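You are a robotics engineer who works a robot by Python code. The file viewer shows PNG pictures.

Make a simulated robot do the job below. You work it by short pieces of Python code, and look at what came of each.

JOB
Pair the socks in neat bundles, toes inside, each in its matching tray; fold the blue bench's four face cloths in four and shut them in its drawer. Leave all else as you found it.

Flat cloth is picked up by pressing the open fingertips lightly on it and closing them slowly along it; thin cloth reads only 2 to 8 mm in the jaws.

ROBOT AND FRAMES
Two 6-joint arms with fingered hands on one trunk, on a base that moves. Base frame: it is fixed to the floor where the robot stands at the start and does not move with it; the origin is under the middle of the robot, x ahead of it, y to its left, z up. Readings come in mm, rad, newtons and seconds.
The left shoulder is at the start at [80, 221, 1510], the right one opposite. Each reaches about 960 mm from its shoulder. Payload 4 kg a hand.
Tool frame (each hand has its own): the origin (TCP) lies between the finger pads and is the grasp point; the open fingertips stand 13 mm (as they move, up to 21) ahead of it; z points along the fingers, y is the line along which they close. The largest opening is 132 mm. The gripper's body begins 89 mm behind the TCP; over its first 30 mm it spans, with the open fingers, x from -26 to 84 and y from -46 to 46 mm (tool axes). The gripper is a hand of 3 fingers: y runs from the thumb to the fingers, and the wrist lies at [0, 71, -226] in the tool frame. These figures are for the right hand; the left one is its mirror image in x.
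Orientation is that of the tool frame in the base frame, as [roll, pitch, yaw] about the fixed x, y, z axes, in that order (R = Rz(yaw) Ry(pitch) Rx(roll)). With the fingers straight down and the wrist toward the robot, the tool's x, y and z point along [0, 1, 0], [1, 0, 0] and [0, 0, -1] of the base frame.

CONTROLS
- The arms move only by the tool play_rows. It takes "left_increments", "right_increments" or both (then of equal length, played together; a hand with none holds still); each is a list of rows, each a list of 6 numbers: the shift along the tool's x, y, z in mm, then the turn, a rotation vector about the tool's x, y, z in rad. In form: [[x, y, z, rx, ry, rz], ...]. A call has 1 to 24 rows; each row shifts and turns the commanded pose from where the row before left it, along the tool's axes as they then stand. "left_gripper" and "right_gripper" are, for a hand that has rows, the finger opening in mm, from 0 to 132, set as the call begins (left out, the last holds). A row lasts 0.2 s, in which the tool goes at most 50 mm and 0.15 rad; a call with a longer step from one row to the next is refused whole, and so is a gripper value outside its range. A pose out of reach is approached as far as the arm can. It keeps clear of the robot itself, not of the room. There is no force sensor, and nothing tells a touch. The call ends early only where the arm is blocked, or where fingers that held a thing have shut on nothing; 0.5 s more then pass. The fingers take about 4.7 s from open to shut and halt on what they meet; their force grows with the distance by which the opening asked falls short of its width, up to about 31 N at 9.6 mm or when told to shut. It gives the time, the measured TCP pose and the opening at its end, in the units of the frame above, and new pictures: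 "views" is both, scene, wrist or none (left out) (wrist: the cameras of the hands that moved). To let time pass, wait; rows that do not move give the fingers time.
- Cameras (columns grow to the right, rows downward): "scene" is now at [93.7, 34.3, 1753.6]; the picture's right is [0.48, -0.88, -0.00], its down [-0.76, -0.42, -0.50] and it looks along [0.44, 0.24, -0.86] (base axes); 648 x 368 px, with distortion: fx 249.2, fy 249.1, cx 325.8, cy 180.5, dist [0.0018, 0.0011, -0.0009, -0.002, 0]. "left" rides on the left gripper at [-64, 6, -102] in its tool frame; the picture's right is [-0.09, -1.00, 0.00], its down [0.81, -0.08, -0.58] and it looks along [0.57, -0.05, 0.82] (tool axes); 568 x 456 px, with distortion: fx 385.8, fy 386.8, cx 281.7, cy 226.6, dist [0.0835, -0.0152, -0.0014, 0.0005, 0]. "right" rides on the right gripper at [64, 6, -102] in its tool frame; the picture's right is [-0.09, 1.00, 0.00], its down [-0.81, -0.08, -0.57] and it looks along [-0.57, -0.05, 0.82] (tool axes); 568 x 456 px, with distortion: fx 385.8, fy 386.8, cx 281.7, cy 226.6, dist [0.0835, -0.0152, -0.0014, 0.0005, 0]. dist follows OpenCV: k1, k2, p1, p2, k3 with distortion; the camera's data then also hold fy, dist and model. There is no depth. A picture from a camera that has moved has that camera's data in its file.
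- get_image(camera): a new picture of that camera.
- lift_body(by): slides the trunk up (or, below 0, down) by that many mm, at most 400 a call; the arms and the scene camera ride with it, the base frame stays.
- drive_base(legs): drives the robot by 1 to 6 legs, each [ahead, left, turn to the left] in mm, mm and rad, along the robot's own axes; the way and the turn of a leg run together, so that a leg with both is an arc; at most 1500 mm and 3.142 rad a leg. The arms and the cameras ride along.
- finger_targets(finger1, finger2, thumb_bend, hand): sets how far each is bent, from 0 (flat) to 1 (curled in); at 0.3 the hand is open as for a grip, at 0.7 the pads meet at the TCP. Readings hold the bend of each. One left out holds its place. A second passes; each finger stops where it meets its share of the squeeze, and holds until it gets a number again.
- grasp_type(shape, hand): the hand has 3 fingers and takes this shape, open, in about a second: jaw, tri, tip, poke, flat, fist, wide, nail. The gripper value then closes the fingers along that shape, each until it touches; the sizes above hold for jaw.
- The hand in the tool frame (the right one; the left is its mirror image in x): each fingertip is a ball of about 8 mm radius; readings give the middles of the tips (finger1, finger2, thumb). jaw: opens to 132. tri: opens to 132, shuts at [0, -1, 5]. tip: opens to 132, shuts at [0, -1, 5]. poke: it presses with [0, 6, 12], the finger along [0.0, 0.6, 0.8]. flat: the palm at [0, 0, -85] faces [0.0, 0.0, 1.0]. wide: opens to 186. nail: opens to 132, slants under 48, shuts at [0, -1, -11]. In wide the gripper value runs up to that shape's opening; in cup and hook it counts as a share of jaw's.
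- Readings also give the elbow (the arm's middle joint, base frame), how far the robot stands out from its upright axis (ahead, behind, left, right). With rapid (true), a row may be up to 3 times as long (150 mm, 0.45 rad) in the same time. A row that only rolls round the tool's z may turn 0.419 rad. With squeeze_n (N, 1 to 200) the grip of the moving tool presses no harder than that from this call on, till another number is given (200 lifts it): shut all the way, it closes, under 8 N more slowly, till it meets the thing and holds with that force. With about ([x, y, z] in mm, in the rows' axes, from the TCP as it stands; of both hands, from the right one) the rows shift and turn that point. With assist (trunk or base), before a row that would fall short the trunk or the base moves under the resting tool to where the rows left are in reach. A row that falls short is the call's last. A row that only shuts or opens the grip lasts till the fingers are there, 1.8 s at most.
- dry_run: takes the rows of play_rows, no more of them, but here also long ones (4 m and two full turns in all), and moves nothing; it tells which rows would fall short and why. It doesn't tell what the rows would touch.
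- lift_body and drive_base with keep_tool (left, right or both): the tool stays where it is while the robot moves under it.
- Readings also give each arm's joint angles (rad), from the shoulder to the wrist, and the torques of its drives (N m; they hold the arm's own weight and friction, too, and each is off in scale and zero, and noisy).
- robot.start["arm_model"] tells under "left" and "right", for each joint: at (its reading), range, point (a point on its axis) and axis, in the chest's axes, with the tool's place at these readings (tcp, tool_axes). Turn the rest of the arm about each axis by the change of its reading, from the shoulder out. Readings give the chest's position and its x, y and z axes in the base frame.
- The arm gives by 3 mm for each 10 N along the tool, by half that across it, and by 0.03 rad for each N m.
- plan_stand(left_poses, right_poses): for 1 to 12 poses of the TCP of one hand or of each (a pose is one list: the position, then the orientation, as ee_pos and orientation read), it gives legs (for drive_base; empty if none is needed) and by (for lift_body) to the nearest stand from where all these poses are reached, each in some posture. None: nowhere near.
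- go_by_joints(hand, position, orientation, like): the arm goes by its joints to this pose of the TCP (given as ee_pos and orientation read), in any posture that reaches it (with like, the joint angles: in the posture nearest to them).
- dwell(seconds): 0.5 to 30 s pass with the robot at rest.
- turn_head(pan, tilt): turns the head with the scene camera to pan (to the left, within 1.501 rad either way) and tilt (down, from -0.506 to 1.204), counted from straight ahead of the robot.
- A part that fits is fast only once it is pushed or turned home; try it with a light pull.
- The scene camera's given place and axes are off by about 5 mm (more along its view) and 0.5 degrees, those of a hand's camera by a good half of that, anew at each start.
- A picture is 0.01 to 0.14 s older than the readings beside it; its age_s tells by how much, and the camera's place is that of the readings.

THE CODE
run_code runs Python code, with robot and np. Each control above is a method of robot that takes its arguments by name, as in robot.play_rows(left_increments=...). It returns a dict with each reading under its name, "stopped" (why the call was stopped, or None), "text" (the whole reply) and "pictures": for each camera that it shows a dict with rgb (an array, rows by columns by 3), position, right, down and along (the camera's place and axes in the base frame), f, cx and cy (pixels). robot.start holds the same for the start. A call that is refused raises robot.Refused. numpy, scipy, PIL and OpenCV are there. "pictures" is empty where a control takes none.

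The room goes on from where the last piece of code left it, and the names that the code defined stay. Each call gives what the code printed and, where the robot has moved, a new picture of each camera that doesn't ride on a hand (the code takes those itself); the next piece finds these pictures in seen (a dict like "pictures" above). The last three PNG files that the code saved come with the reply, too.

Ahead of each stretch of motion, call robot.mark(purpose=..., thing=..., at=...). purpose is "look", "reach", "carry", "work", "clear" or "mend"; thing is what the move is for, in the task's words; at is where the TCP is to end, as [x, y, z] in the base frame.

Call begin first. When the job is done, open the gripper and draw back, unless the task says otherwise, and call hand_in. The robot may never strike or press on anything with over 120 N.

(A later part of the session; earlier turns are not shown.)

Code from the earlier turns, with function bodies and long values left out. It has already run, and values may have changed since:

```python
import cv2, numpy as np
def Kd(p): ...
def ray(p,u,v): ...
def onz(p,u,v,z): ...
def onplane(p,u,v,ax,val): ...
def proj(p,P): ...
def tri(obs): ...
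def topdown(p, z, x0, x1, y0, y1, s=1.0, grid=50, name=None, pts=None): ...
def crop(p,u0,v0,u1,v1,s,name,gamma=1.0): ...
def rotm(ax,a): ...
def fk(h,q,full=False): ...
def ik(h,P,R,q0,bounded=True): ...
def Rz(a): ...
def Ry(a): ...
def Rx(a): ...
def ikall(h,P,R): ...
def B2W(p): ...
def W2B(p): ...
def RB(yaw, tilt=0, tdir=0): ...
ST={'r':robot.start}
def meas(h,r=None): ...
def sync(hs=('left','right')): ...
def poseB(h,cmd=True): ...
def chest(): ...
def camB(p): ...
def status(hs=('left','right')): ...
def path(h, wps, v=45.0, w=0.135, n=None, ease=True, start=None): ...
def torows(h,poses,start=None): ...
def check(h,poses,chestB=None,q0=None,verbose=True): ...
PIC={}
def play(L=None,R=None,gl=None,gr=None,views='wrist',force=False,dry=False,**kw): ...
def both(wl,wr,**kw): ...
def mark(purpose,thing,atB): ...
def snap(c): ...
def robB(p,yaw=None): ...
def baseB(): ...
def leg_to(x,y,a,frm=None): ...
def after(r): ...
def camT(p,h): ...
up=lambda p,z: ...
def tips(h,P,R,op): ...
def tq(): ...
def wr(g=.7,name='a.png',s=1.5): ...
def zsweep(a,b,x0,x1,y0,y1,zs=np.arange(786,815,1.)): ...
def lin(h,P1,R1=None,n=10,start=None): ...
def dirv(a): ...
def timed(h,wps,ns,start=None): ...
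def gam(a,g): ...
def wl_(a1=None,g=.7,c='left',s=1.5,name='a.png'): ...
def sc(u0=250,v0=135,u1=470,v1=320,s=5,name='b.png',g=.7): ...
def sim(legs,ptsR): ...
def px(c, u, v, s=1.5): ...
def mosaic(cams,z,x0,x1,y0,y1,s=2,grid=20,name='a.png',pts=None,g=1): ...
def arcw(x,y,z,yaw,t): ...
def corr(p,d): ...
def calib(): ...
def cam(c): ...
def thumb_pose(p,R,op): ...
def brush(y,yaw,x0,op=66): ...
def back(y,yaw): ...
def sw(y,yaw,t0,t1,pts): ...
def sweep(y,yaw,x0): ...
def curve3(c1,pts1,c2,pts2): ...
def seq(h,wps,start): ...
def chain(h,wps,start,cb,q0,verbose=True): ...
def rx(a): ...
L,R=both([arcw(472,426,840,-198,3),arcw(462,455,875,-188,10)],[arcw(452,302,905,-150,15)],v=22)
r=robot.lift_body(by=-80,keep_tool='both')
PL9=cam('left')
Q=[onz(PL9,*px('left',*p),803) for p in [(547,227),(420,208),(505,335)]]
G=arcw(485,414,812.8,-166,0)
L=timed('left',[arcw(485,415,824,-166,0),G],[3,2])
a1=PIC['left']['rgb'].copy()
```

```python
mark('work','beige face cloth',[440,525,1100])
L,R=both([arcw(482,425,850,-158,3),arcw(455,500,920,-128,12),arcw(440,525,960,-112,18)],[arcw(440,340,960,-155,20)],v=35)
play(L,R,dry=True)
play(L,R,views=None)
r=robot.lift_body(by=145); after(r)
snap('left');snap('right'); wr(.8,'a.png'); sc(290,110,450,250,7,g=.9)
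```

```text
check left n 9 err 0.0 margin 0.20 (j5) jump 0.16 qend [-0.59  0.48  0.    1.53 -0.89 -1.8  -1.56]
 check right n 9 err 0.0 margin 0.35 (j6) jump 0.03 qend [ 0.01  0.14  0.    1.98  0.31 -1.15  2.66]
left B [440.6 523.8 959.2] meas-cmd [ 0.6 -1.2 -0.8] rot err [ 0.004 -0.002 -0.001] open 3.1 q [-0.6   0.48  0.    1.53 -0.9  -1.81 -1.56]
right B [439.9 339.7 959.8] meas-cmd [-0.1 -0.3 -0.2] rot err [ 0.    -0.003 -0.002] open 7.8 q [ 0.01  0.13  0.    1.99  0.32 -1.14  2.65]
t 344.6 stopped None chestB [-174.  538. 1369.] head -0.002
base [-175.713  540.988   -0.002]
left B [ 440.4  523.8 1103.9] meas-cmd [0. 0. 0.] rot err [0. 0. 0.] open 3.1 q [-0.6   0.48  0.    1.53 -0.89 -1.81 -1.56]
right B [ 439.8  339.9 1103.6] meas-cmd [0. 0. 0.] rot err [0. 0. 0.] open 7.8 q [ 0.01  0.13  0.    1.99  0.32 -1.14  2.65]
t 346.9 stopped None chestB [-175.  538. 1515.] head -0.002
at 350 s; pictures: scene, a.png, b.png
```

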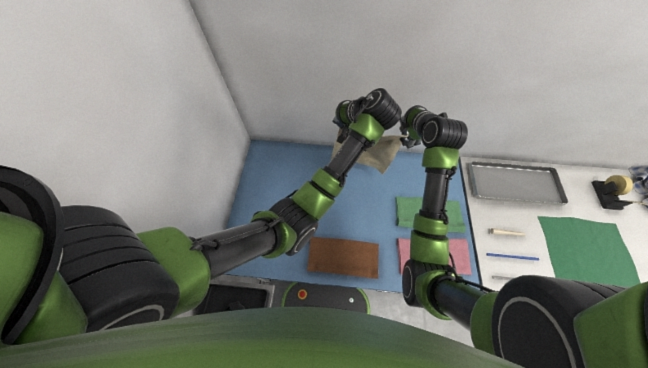

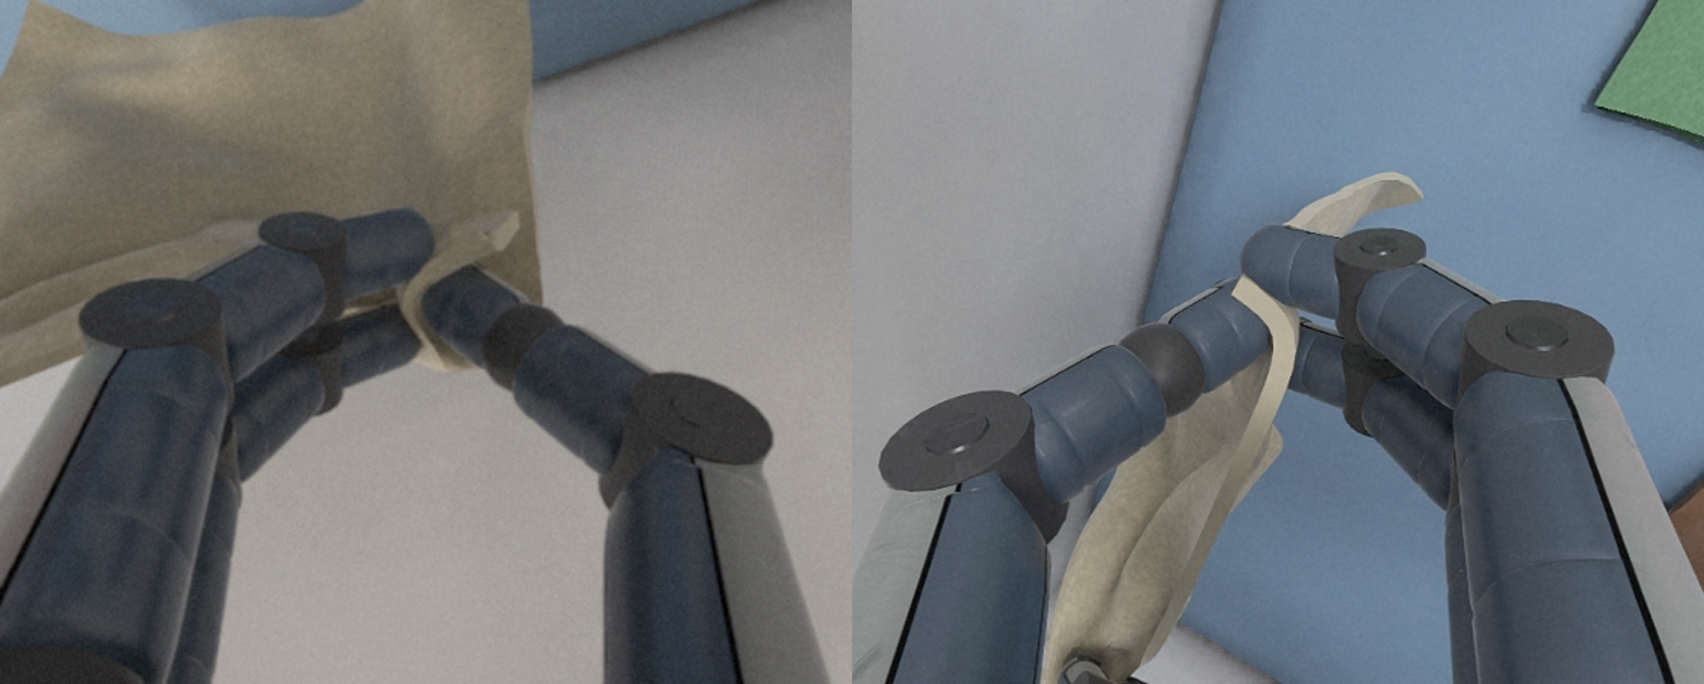

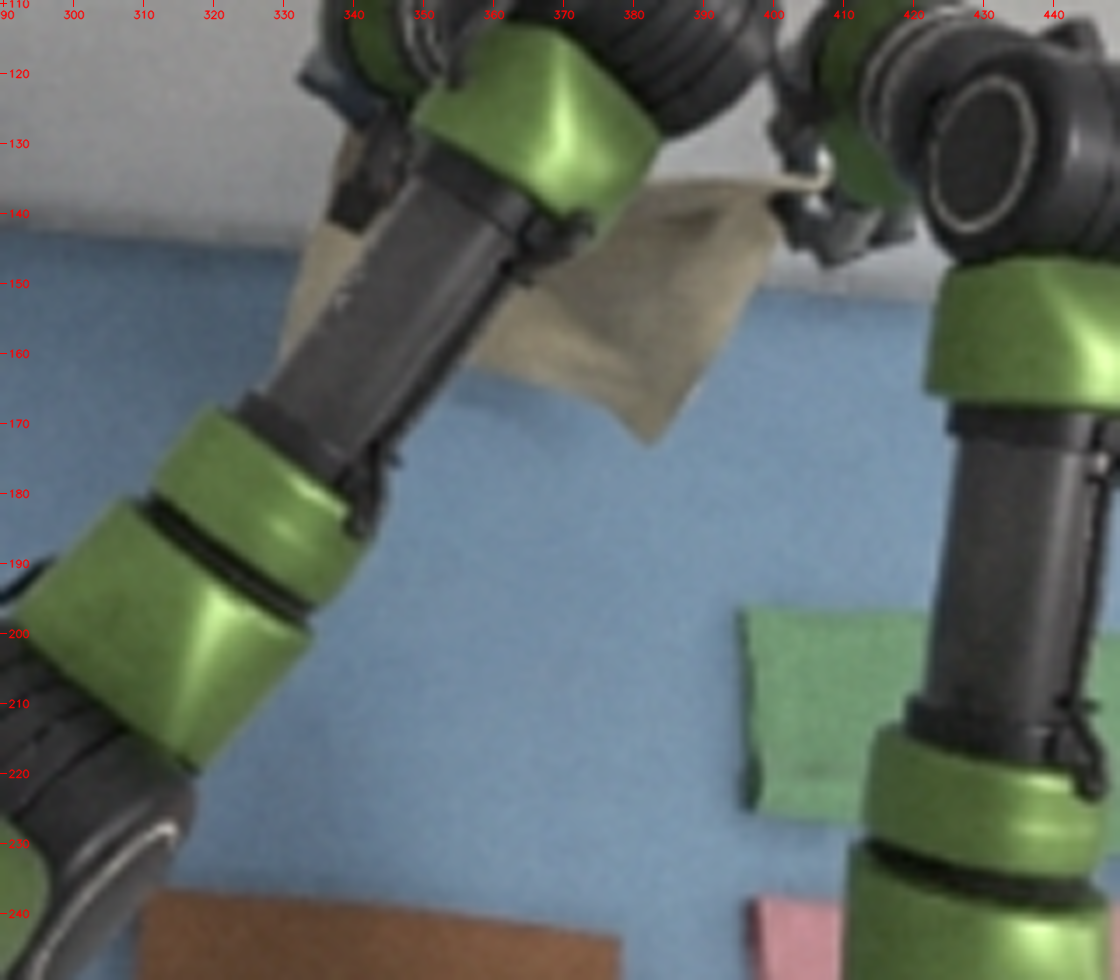

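```python
pts=[(474,1090),(470,1062),(362,960),(257,866),(215,830)]
ptsL=[(478,1090),(476,1062),(374,958),(272,862),(232,825)]
wl=[(np.array([x,531,z],float),RB(yw,t,0)) for (x,z),yw,t in zip(ptsL,(-112,-112,-108,-102,-98),(20,20,18,14,10))]
wr_=[(np.array([x,340,z],float),RB(yw,t,0)) for (x,z),yw,t in zip(pts,(-155,-155,-158,-162,-165),(20,20,24,28,32))]
ns=[4,2,5,5,3]
L=timed('left',wl,ns); R=timed('right',wr_,ns)
play(L,R,dry=True)
def wrists(L,R): return min(np.linalg.norm((a[0]+a[1]@[0,71,-226])-(b[0]+b[1]@[0,71,-226])) for a,b in zip(L,R))
print('wrist gap',wrists(L,R),'now',wrists([poseB('left')],[poseB('right')]))
d=robot.dry_run(left_increments=torows('left',L),right_increments=torows('right',R)); print(d['text'][:800])
```

```text
check left n 19 err 0.0 margin 0.24 (j5) jump 0.06 qend [-0.81  0.11  0.    1.27 -0.65 -1.74 -0.83]
 check right n 19 err 0.0 margin 0.35 (j6) jump 0.53 qend [-0.04 -0.52  0.    1.64  2.35 -0.18  0.6 ]
wrist gap 156.65156758940967 now 154.05204706823835
every row is in reach
left fingertips at the last pose, as now bent (base frame): [[918.0, 565.0, 819.0], [940.0, 557.0, 823.0], [933.0, 575.0, 822.0]]
right fingertips at the last pose, as now bent (base frame): [[884.0, 367.0, 828.0], [881.0, 390.0, 822.0], [890.0, 380.0, 832.0]]
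at 350 s; pictures: scene
```

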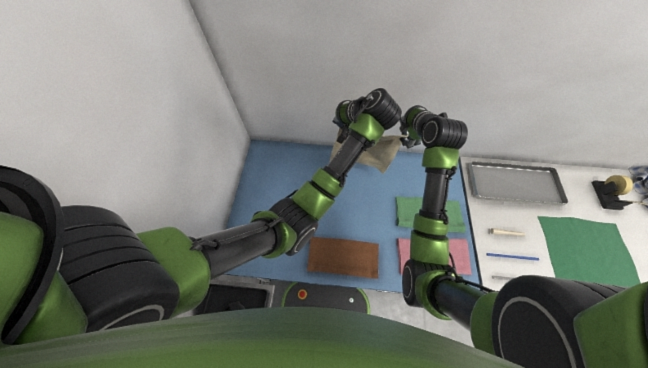

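```python
for yws,ts in [((-155,-155,-155,-152,-150),(20,20,22,24,25)),((-155,-155,-158,-160,-160),(20,20,20,20,20)),((-155,-155,-152,-148,-145),(20,20,24,28,30)),((-155,-155,-158,-160,-160),(20,20,18,16,15))]:
    wr_=[(np.array([x,340,z],float),RB(yw,t,0)) for (x,z),yw,t in zip(pts,yws,ts)]
    R=timed('right',wr_,ns); check('right',R)
for t in (0,):
    for yw in (-160,-165): check('right',path('right',[arcw(346,345,813,yw,0),arcw(346,345,958,yw,0)]+sweep(345,yw,232)))
```

```text
check right n 19 err 0.0 margin 0.35 (j6) jump 0.14 qend [ 0.07 -0.49  0.    1.7   1.21 -0.42  1.51]
 check right n 19 err 0.0 margin 0.35 (j6) jump 0.08 qend [ 0.   -0.48  0.    1.73  0.78 -0.32  2.11]
 check right n 19 err 0.0 margin 0.35 (j6) jump 0.18 qend [ 0.11 -0.5   0.    1.66  1.46 -0.48  1.15]
 check right n 19 err 0.0 margin 0.35 (j6) jump 0.08 qend [-0.   -0.45  0.    1.74  0.56 -0.43  2.34]
 check right n 27 err 0.0 margin 0.22 (j6) jump 0.49 qend [-0.03 -0.48  0.    1.64  1.73 -0.2   1.15]
 check right n 27 err 0.0 margin 0.11 (j6) jump 0.69 qend [-0.07 -0.48  0.    1.64  2.01 -0.12  0.95]
at 350 s; pictures: none, as the robot has not moved
```

```python
pts=[(474,1090),(470,1062),(362,960),(257,864),(214,826)]
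wr_=[(np.array([x,340,z],float),RB(yw,t,0)) for (x,z),yw,t in zip(pts,(-155,-155,-157,-158,-158),(20,20,21,22,22))]
R=timed('right',wr_,ns)
mark('work','beige face cloth',[232,531,825])
play(L,R); wr(.8,'a.png'); sc(290,110,450,250,7,g=.9)
mosaic([cam('scene')],803,100,580,250,680,s=2,grid=50,name='c.png')
```

```text
left B [232.4 530.6 825. ] meas-cmd [ 0.4 -0.4  0. ] rot err [-0.003 -0.002 -0.001] open 3.1 q [-0.81  0.11  0.    1.28 -0.65 -1.74 -0.82]
right B [214.6 340.8 826.6] meas-cmd [0.6 0.8 0.6] rot err [-0.001 -0.002 -0.003] open 7.8 q [ 0.01 -0.48  0.    1.7   0.98 -0.3   1.88]
t 354.8 stopped None chestB [-176.  538. 1514.] head -0.002
at 355 s; pictures: scene, a.png, b.png, c.png
```

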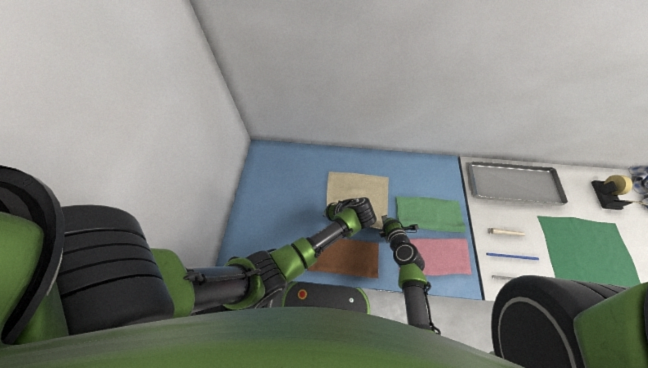

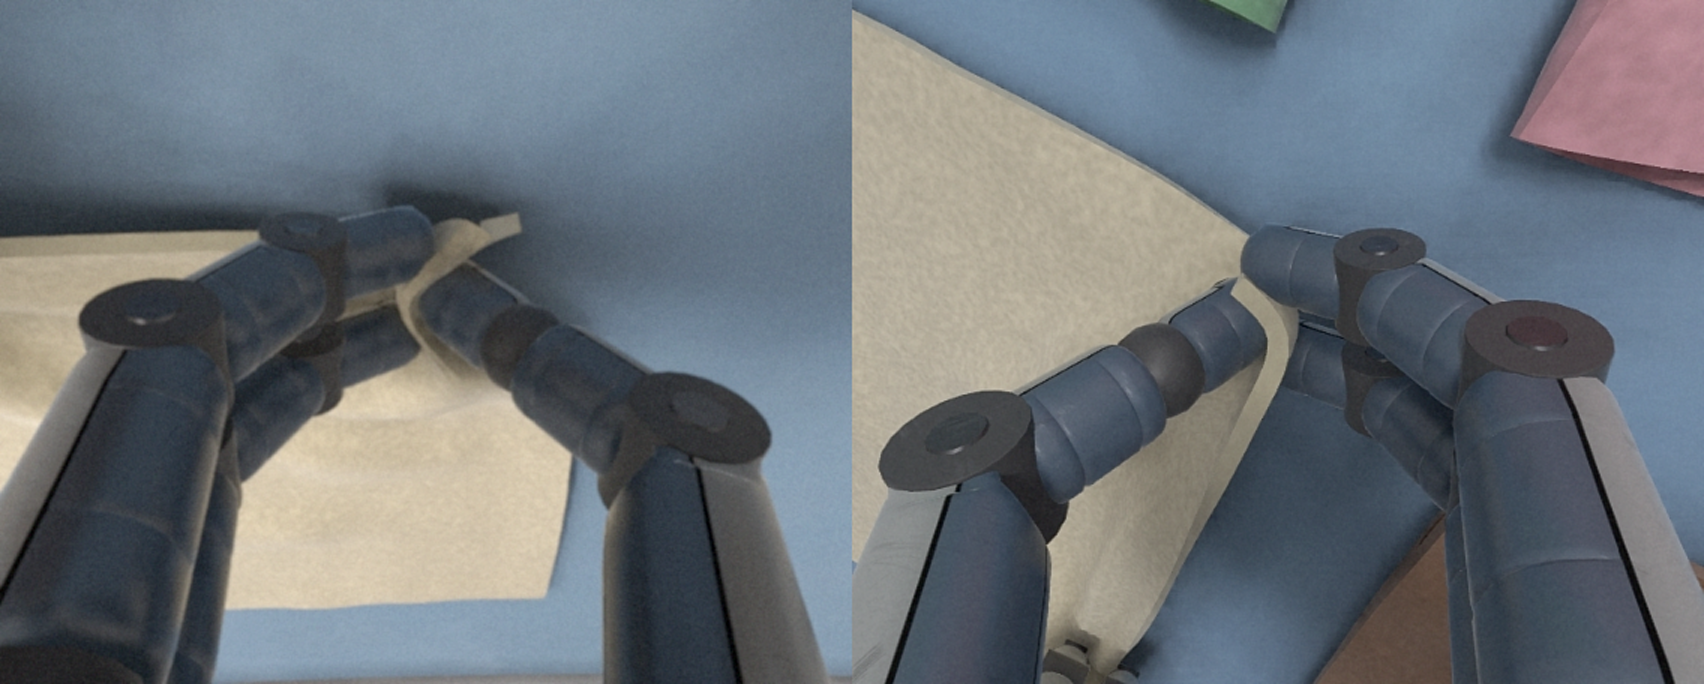

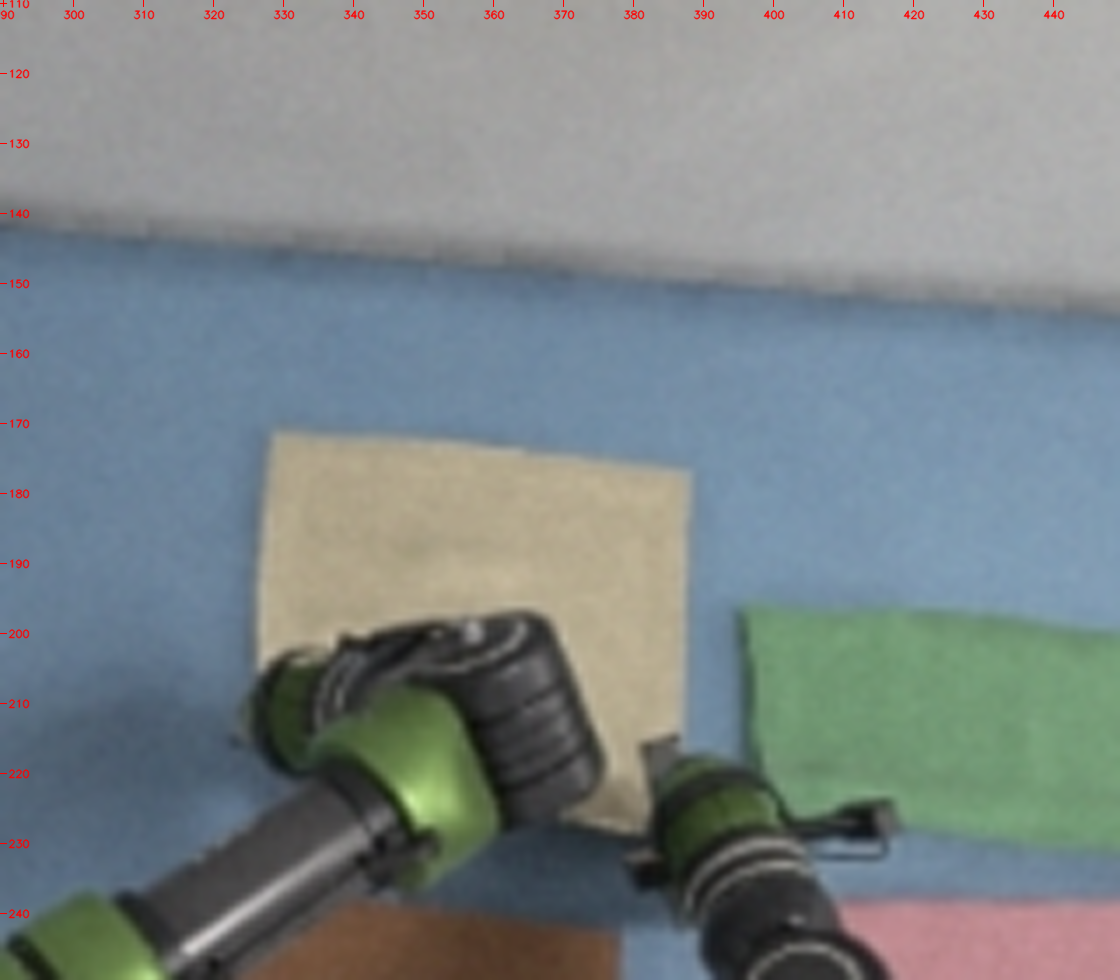

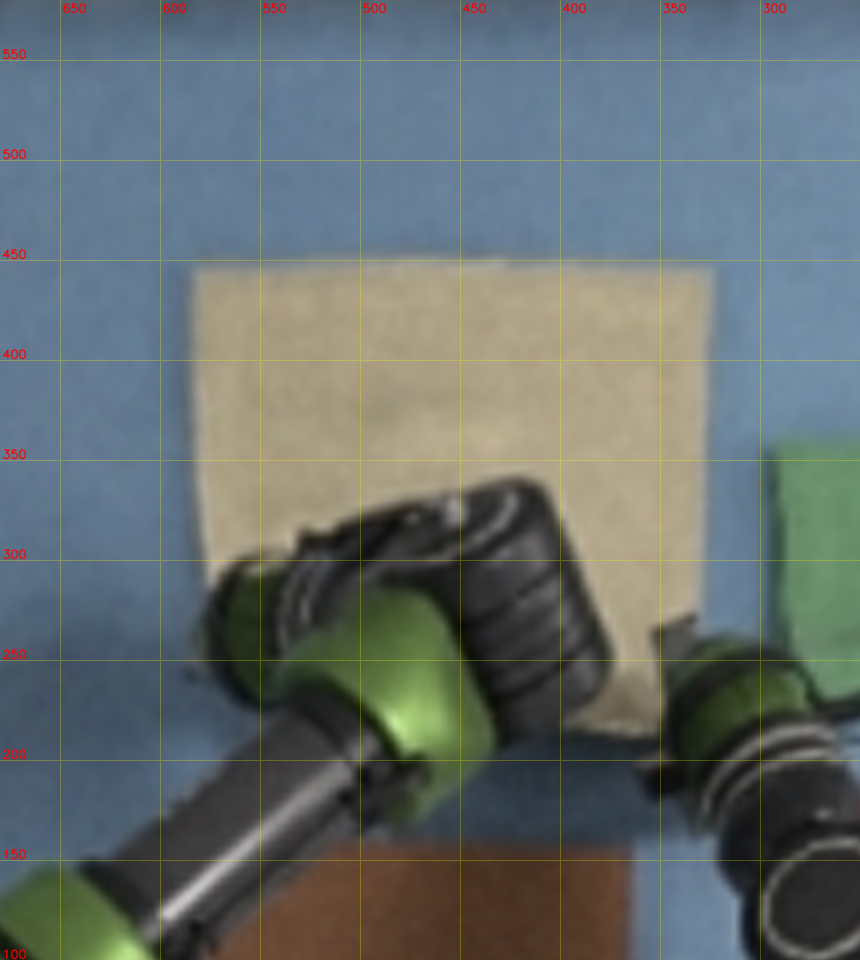

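```python
mark('clear','beige face cloth',[230,545,860])
L=timed('left',[arcw(232,534,824,-98,9),arcw(231,540,826,-98,8),arcw(232,545,850,-104,8)],[3,3,2])
R=timed('right',[arcw(213,339,826,-158,22),arcw(208,336,832,-158,22),arcw(208,336,855,-158,20)],[3,3,2])
L2,R2=both([arcw(265,556,895,-135,4),arcw(322,560,895,-179,0)],[arcw(255,345,890,-160,10),arcw(322,350,895,-164,0)],) if False else (None,None)
s0=L[-1]; s1=R[-1]
L2=path('left',[arcw(265,556,893,-135,4),arcw(322,560,895,-179,0)],start=s0)
R2=path('right',[arcw(255,345,890,-160,10),arcw(322,350,895,-164,0)],start=s1,n=len(L2))
play(L+L2,R+R2,dry=True)
play(L+L2,R+R2,gl=34,gr=34); wr(.9,'a.png'); snap('scene')
mosaic([cam('left'),cam('right'),cam('scene')],803,150,500,280,630,s=1.6,grid=50,name='c.png')
```

```text
check left n 20 err 0.0 margin 0.25 (j5) jump 0.16 qend [-0.52  0.06  0.    1.56 -0.39 -1.03 -2.5 ]
 check right n 20 err 0.0 margin 0.15 (j6) jump 0.14 qend [-0.04 -0.07  0.    1.7   0.19 -0.96  2.85]
left B [322.2 560.2 895.2] meas-cmd [0.2 0.2 0.2] rot err [-0.004 -0.004  0.   ] open 34.3 q [-0.52  0.05  0.    1.57 -0.4  -1.03 -2.5 ]
right B [322.8 350.9 896.3] meas-cmd [0.8 0.9 1.3] rot err [-0.002  0.001  0.002] open 34.7 q [-0.04 -0.08  0.    1.72  0.18 -0.96  2.85]
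t 359.4 stopped None chestB [-175.  538. 1514.] head -0.002
at 359 s; pictures: scene, a.png, c.png
```

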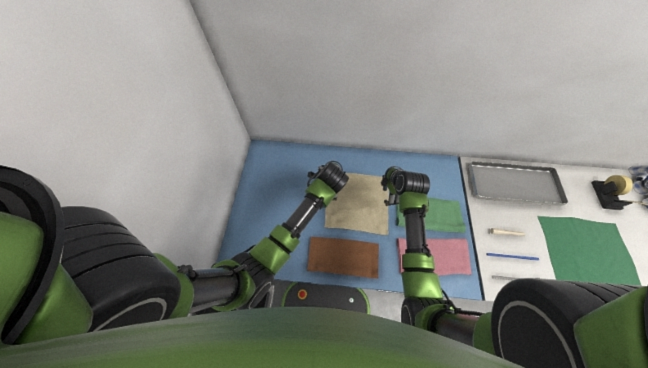

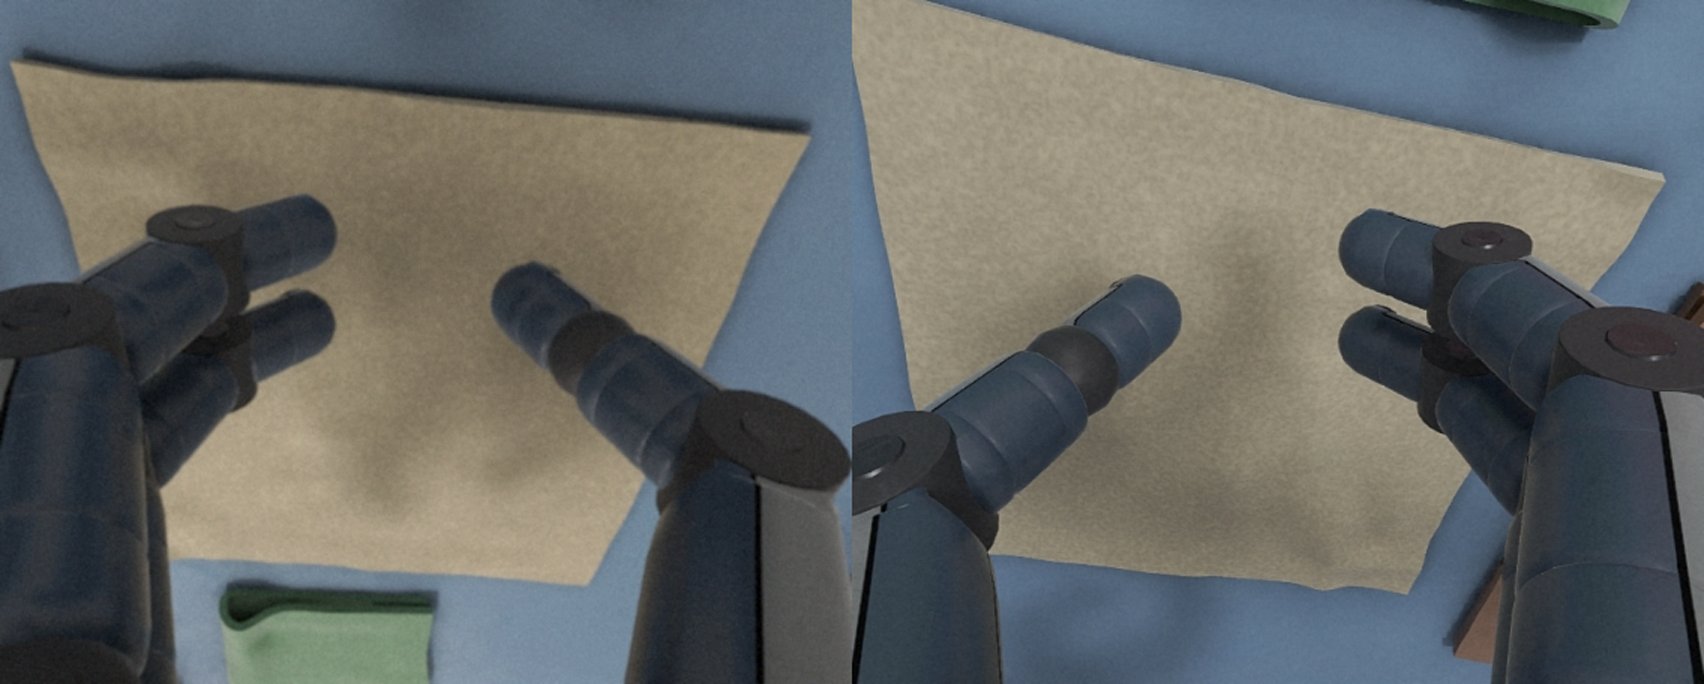

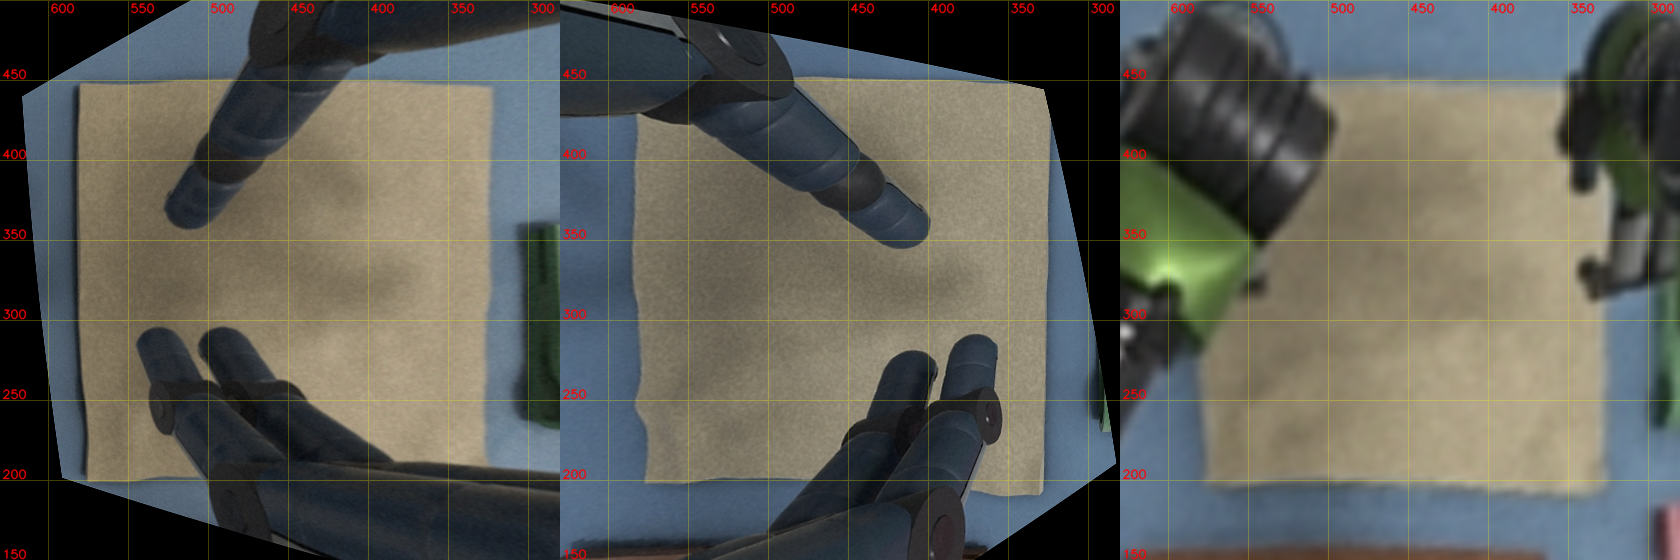

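```python
PL,PR=cam('left'),cam('right')
nl=onz(PL,*px('left',11,63),803); fl=onz(PL,*px('left',810,136),803); fr=onz(PL,*px('left',588,585),803); nr=onz(PR,*px('right',1664,181),803); nl2=onz(PR,*px('right',1408,593),803)
print(np.round([nl,nl2,fl,fr,nr],1))
def sweep2(y,yaws,x0,ts): return [arcw(x0+dx,y,z,yw,t) for (dx,z),yw,t in zip([(136,932),(63,872),(16,842),(0,831)],yaws,ts)]
for cb in [(-175,538,1514,0),(-175,538,1440,0),(-260,538,1514,0)]:
  for yws,ts in [((-166,)*4,(10,18,24,26)),((-166,-164,-162,-160),(10,20,27,30))]:
    s=timed('right',[arcw(321,350,813,-166,0),arcw(335,350,958,-166,4)]+sweep2(350,yws,225,ts),[4,6,2,3,2,2]); print(cb,ts,end=''); check('right',s,cb)
```

```text
[[199.2 574.9 803. ]
 [197.7 575.8 803. ]
 [447.6 579.9 803. ]
 [446.1 322.7 803. ]
 [190.9 330.4 803. ]]
(-175, 538, 1514, 0) (10, 18, 24, 26) check right n 19 err 0.0 margin 0.09 (j6) jump 0.26 qend [-0.1  -0.49  0.    1.68  0.87 -0.08  2.13]
(-175, 538, 1514, 0) (10, 20, 27, 30) check right n 19 err 0.0 margin 0.09 (j6) jump 0.53 qend [-0.06 -0.5   0.    1.65  1.81 -0.17  1.08]
(-175, 538, 1440, 0) (10, 18, 24, 26) check right n 19 err 0.0 margin 0.05 (j6) jump 0.15 qend [-0.1  -0.56  0.    1.95  0.25 -0.26  2.75]
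(-175, 538, 1440, 0) (10, 20, 27, 30) check right n 19 err 0.0 margin 0.05 (j6) jump 0.22 qend [-0.06 -0.58  0.    1.93  0.82 -0.22  2.09]
(-260, 538, 1514, 0) (10, 18, 24, 26) check right n 19 err 0.0 margin 0.10 (j6) jump 0.39 qend [-0.07 -0.28  0.    1.54  0.66 -0.16  2.33]
(-260, 538, 1514, 0) (10, 20, 27, 30) check right n 19 err 0.0 margin 0.10 (j6) jump 0.39 qend [-0.04 -0.29  0.    1.52  1.39 -0.19  1.49]
at 359 s; pictures: none, as the robot has not moved
```

```python
GL=arcw(326,555,813,-179,0); GR=arcw(321,351,813,-166,0)
mark('reach','beige face cloth',GL[0])
L=timed('left',[arcw(326,555,826,-179,0),GL],[3,2]); R=timed('right',[arcw(321,351,826,-166,0),GR],[3,2])
play(L,R,gl=38,gr=38,views=None)
play([GL]*9,[GR]*9,gl=0,gr=0); wr(.9,'a.png')
```

```text
left B [326.3 554.7 816.7] meas-cmd [ 0.3 -0.3  3.7] rot err [-0.004 -0.004  0.   ] open 38.8 q [-0.52  0.11  0.    1.26 -0.48 -0.81 -2.36]
right B [322.6 351.7 816.4] meas-cmd [1.6 0.7 3.4] rot err [-0.002 -0.002 -0.004] open 38.8 q [-0.05 -0.04  0.    1.44  0.19 -0.72  2.85]
t 361.0 stopped None chestB [-178.  538. 1515.] head -0.002
left B [326.7 554.  815.9] meas-cmd [ 0.7 -1.   2.9] rot err [-0.007 -0.006  0.   ] open 2.7 q [-0.52  0.11  0.    1.26 -0.48 -0.8  -2.36]
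right B [323.1 352.  816.7] meas-cmd [2.1 1.  3.7] rot err [ 0.001 -0.003 -0.004] open 0.0 q [-0.05 -0.04  0.    1.44  0.19 -0.71  2.85]
t 365.2 stopped None chestB [-177.  539. 1514.] head -0.002
at 365 s; pictures: scene, a.png
```

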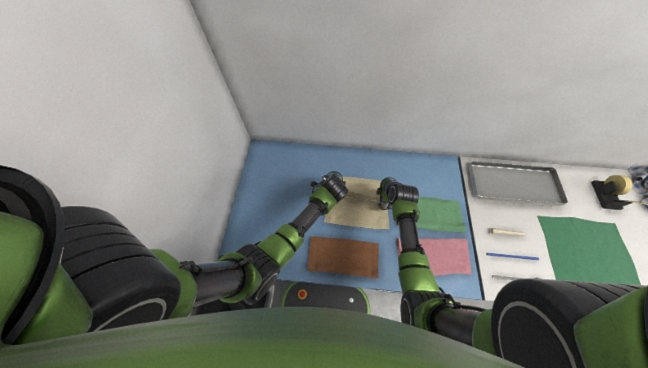

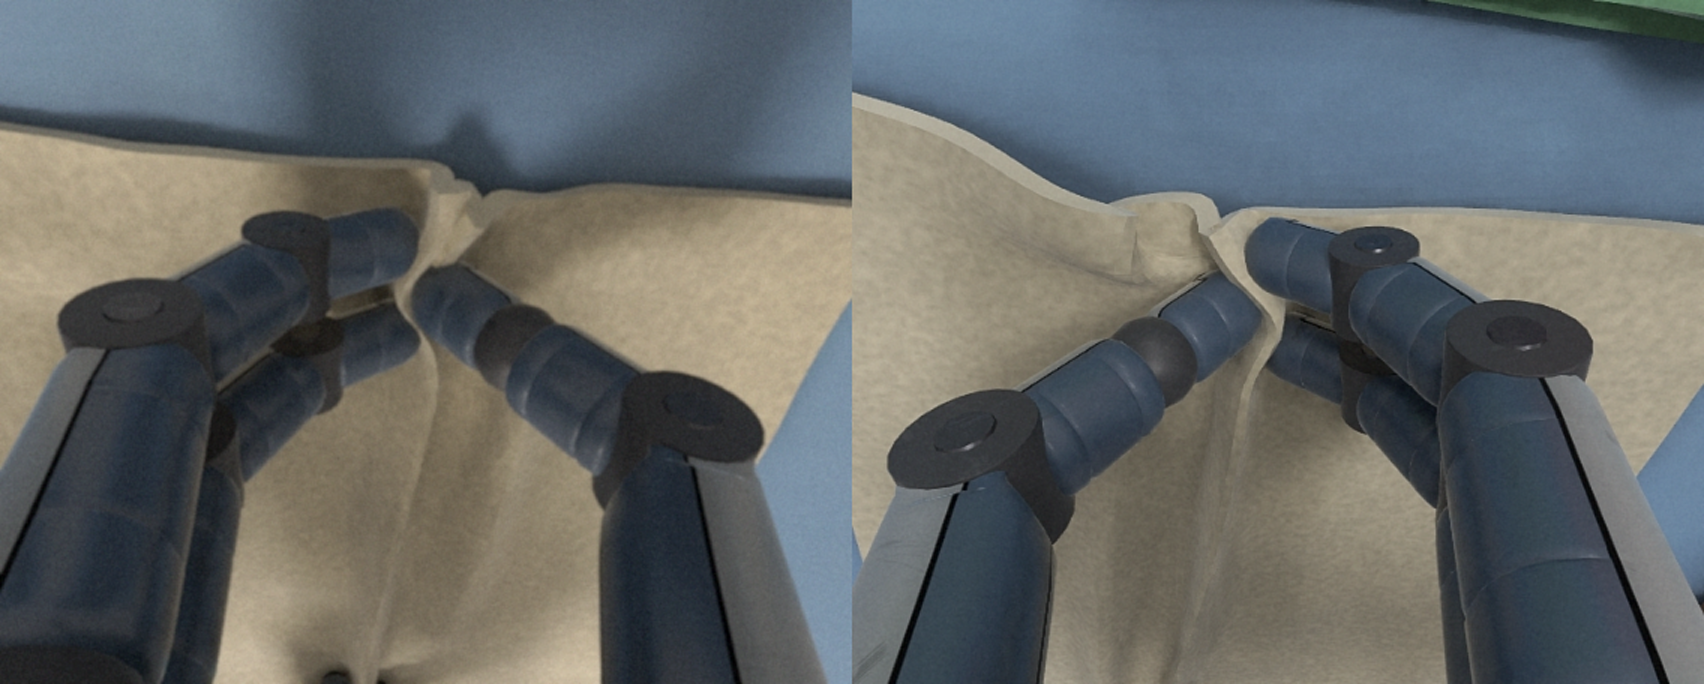

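```python
mark('work','beige face cloth',[362,555,958])
L=timed('left',[arcw(330,555,870,-179,0),arcw(360,555,958,-179,4)],[3,4]); R=timed('right',[arcw(326,351,870,-166,0),arcw(358,351,958,-165,4)],[3,4])
play(L,R); wr(.9,'a.png'); sc(300,130,420,250,8,g=.9)
```

```text
left B [359.8 555.5 958.6] meas-cmd [-0.2  0.5  0.6] rot err [-0.003  0.     0.   ] open 2.7 q [-0.5   0.11  0.    1.67 -0.4  -1.11 -2.56]
right B [358.5 351.6 959.2] meas-cmd [0.5 0.6 1.2] rot err [ 0.001 -0.001 -0.005] open 0.0 q [-0.05 -0.02  0.    1.83  0.16 -1.05  2.9 ]
t 367.2 stopped None chestB [-175.  538. 1514.] head -0.002
at 369 s; pictures: scene, a.png, b.png
```

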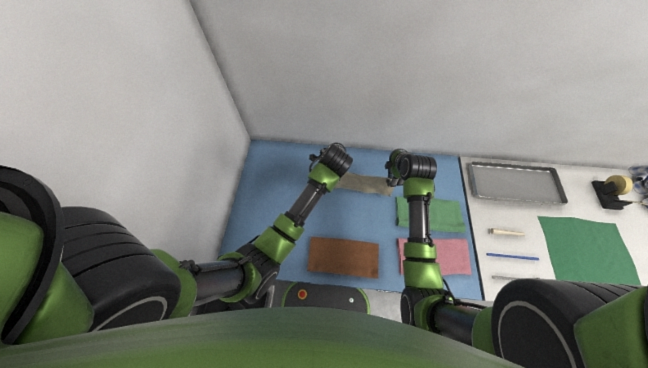

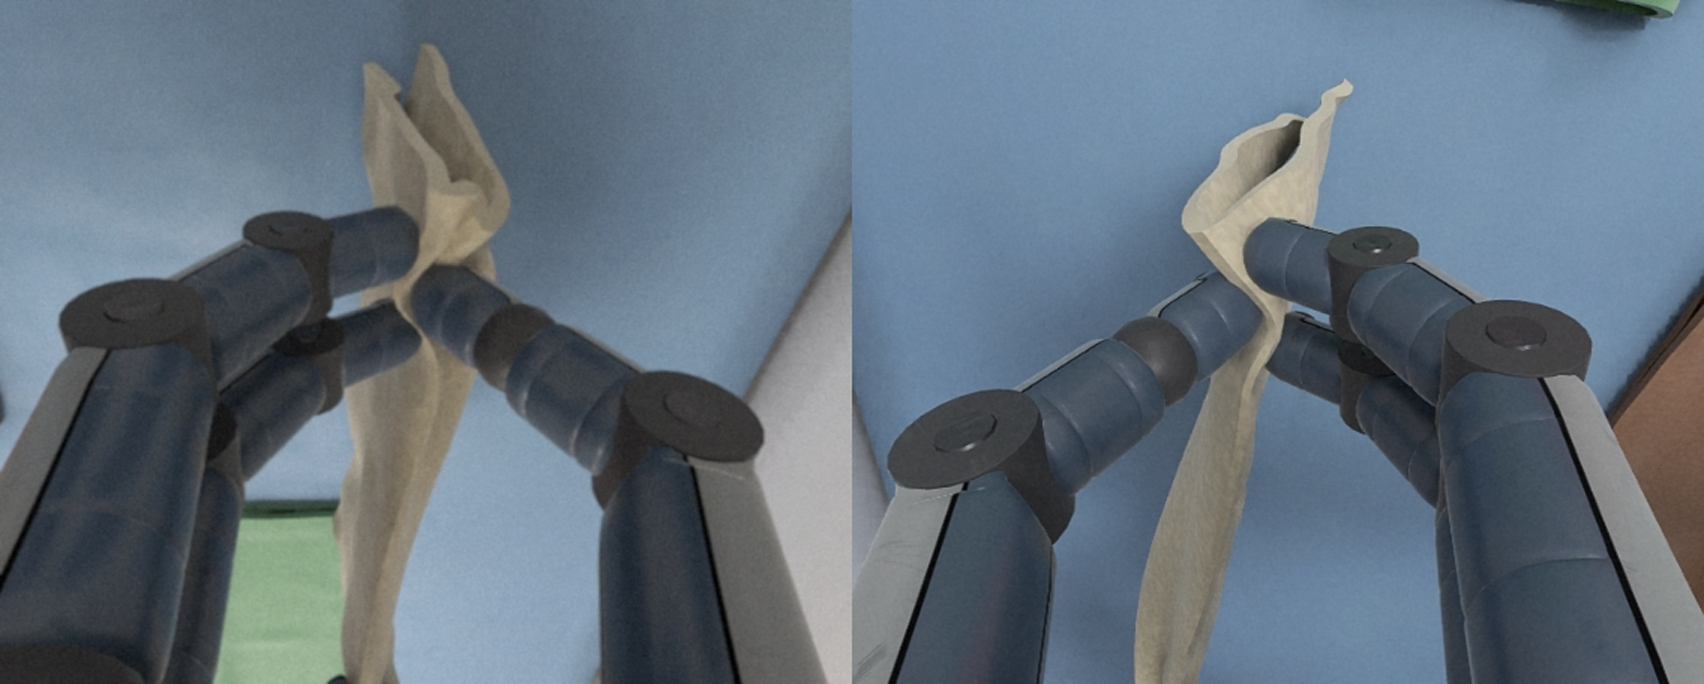

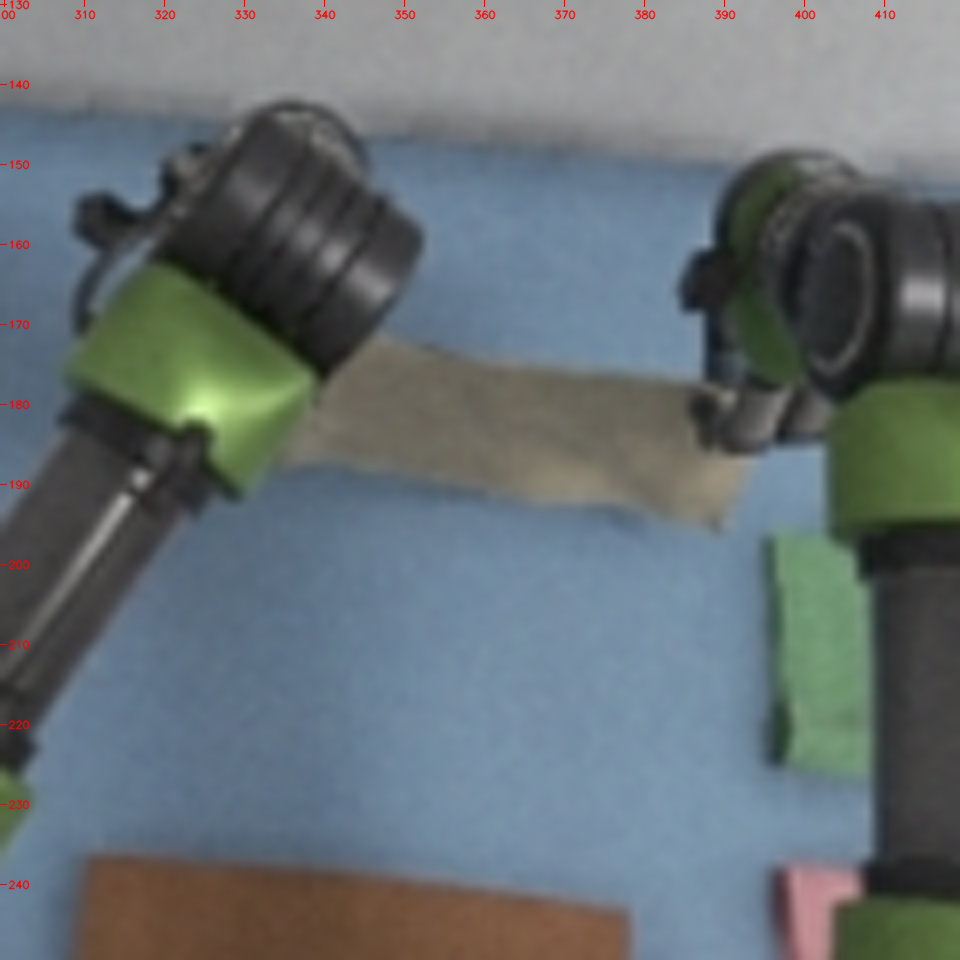

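```python
x0=220
mark('work','beige face cloth',[x0,555,831])
L=timed('left',sweep2(555,(-179,)*4,x0,(10,20,27,30)),[2,3,2,2]); R=timed('right',sweep2(351,(-165,-165,-164,-164),x0-1,(10,18,23,25)),[2,3,2,2])
play(L,R,dry=True); play(L,R); wr(.9,'b.png')
mark('clear','beige face cloth',[x0-10,555,900])
L=timed('left',[L[-1],arcw(x0-8,555,842,-179,30),arcw(x0-14,555,905,-175,22)],[3,2,3]); R=timed('right',[R[-1],arcw(x0-9,351,842,-164,25),arcw(x0-15,351,905,-160,18)],[3,2,3])
play(L,R,gl=27,gr=27); wr(.9,'a.png'); snap('scene')
mosaic([cam('left'),cam('right'),cam('scene')],806,130,400,280,630,s=1.6,grid=50,name='c.png')
```

```text
check left n 9 err 0.0 margin 0.49 (j6) jump 0.22 qend [-0.96 -0.26  0.    1.49 -1.39 -0.91 -1.39]
 check right n 9 err 0.0 margin 0.13 (j6) jump 0.19 qend [-0.1  -0.49  0.    1.69  0.87 -0.12  2.1 ]
left B [220.  554.8 831.1] meas-cmd [ 0.  -0.2  0.1] rot err [-0.    -0.002  0.003] open 2.4 q [-0.96 -0.26  0.    1.48 -1.39 -0.92 -1.38]
right B [220.5 351.4 831.2] meas-cmd [1.5 0.4 0.2] rot err [ 0.003 -0.004 -0.003] open 0.0 q [-0.09 -0.49  0.    1.69  0.89 -0.12  2.08]
t 373.2 stopped None chestB [-177.  539. 1514.] head -0.002
left B [206.2 554.5 904.8] meas-cmd [ 0.2 -0.5 -0.2] rot err [-0.004 -0.002 -0.   ] open 26.9 q [-0.94 -0.31  0.    1.82 -1.04 -1.04 -1.76]
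right B [206.1 351.4 905.2] meas-cmd [1.1 0.4 0.2] rot err [ 0.002 -0.002 -0.003] open 28.9 q [-0.06 -0.55  0.    2.01  0.37 -0.5   2.57]
t 376.7 stopped None chestB [-177.  539. 1514.] head -0.002
at 377 s; pictures: scene, b.png, a.png, c.png
```

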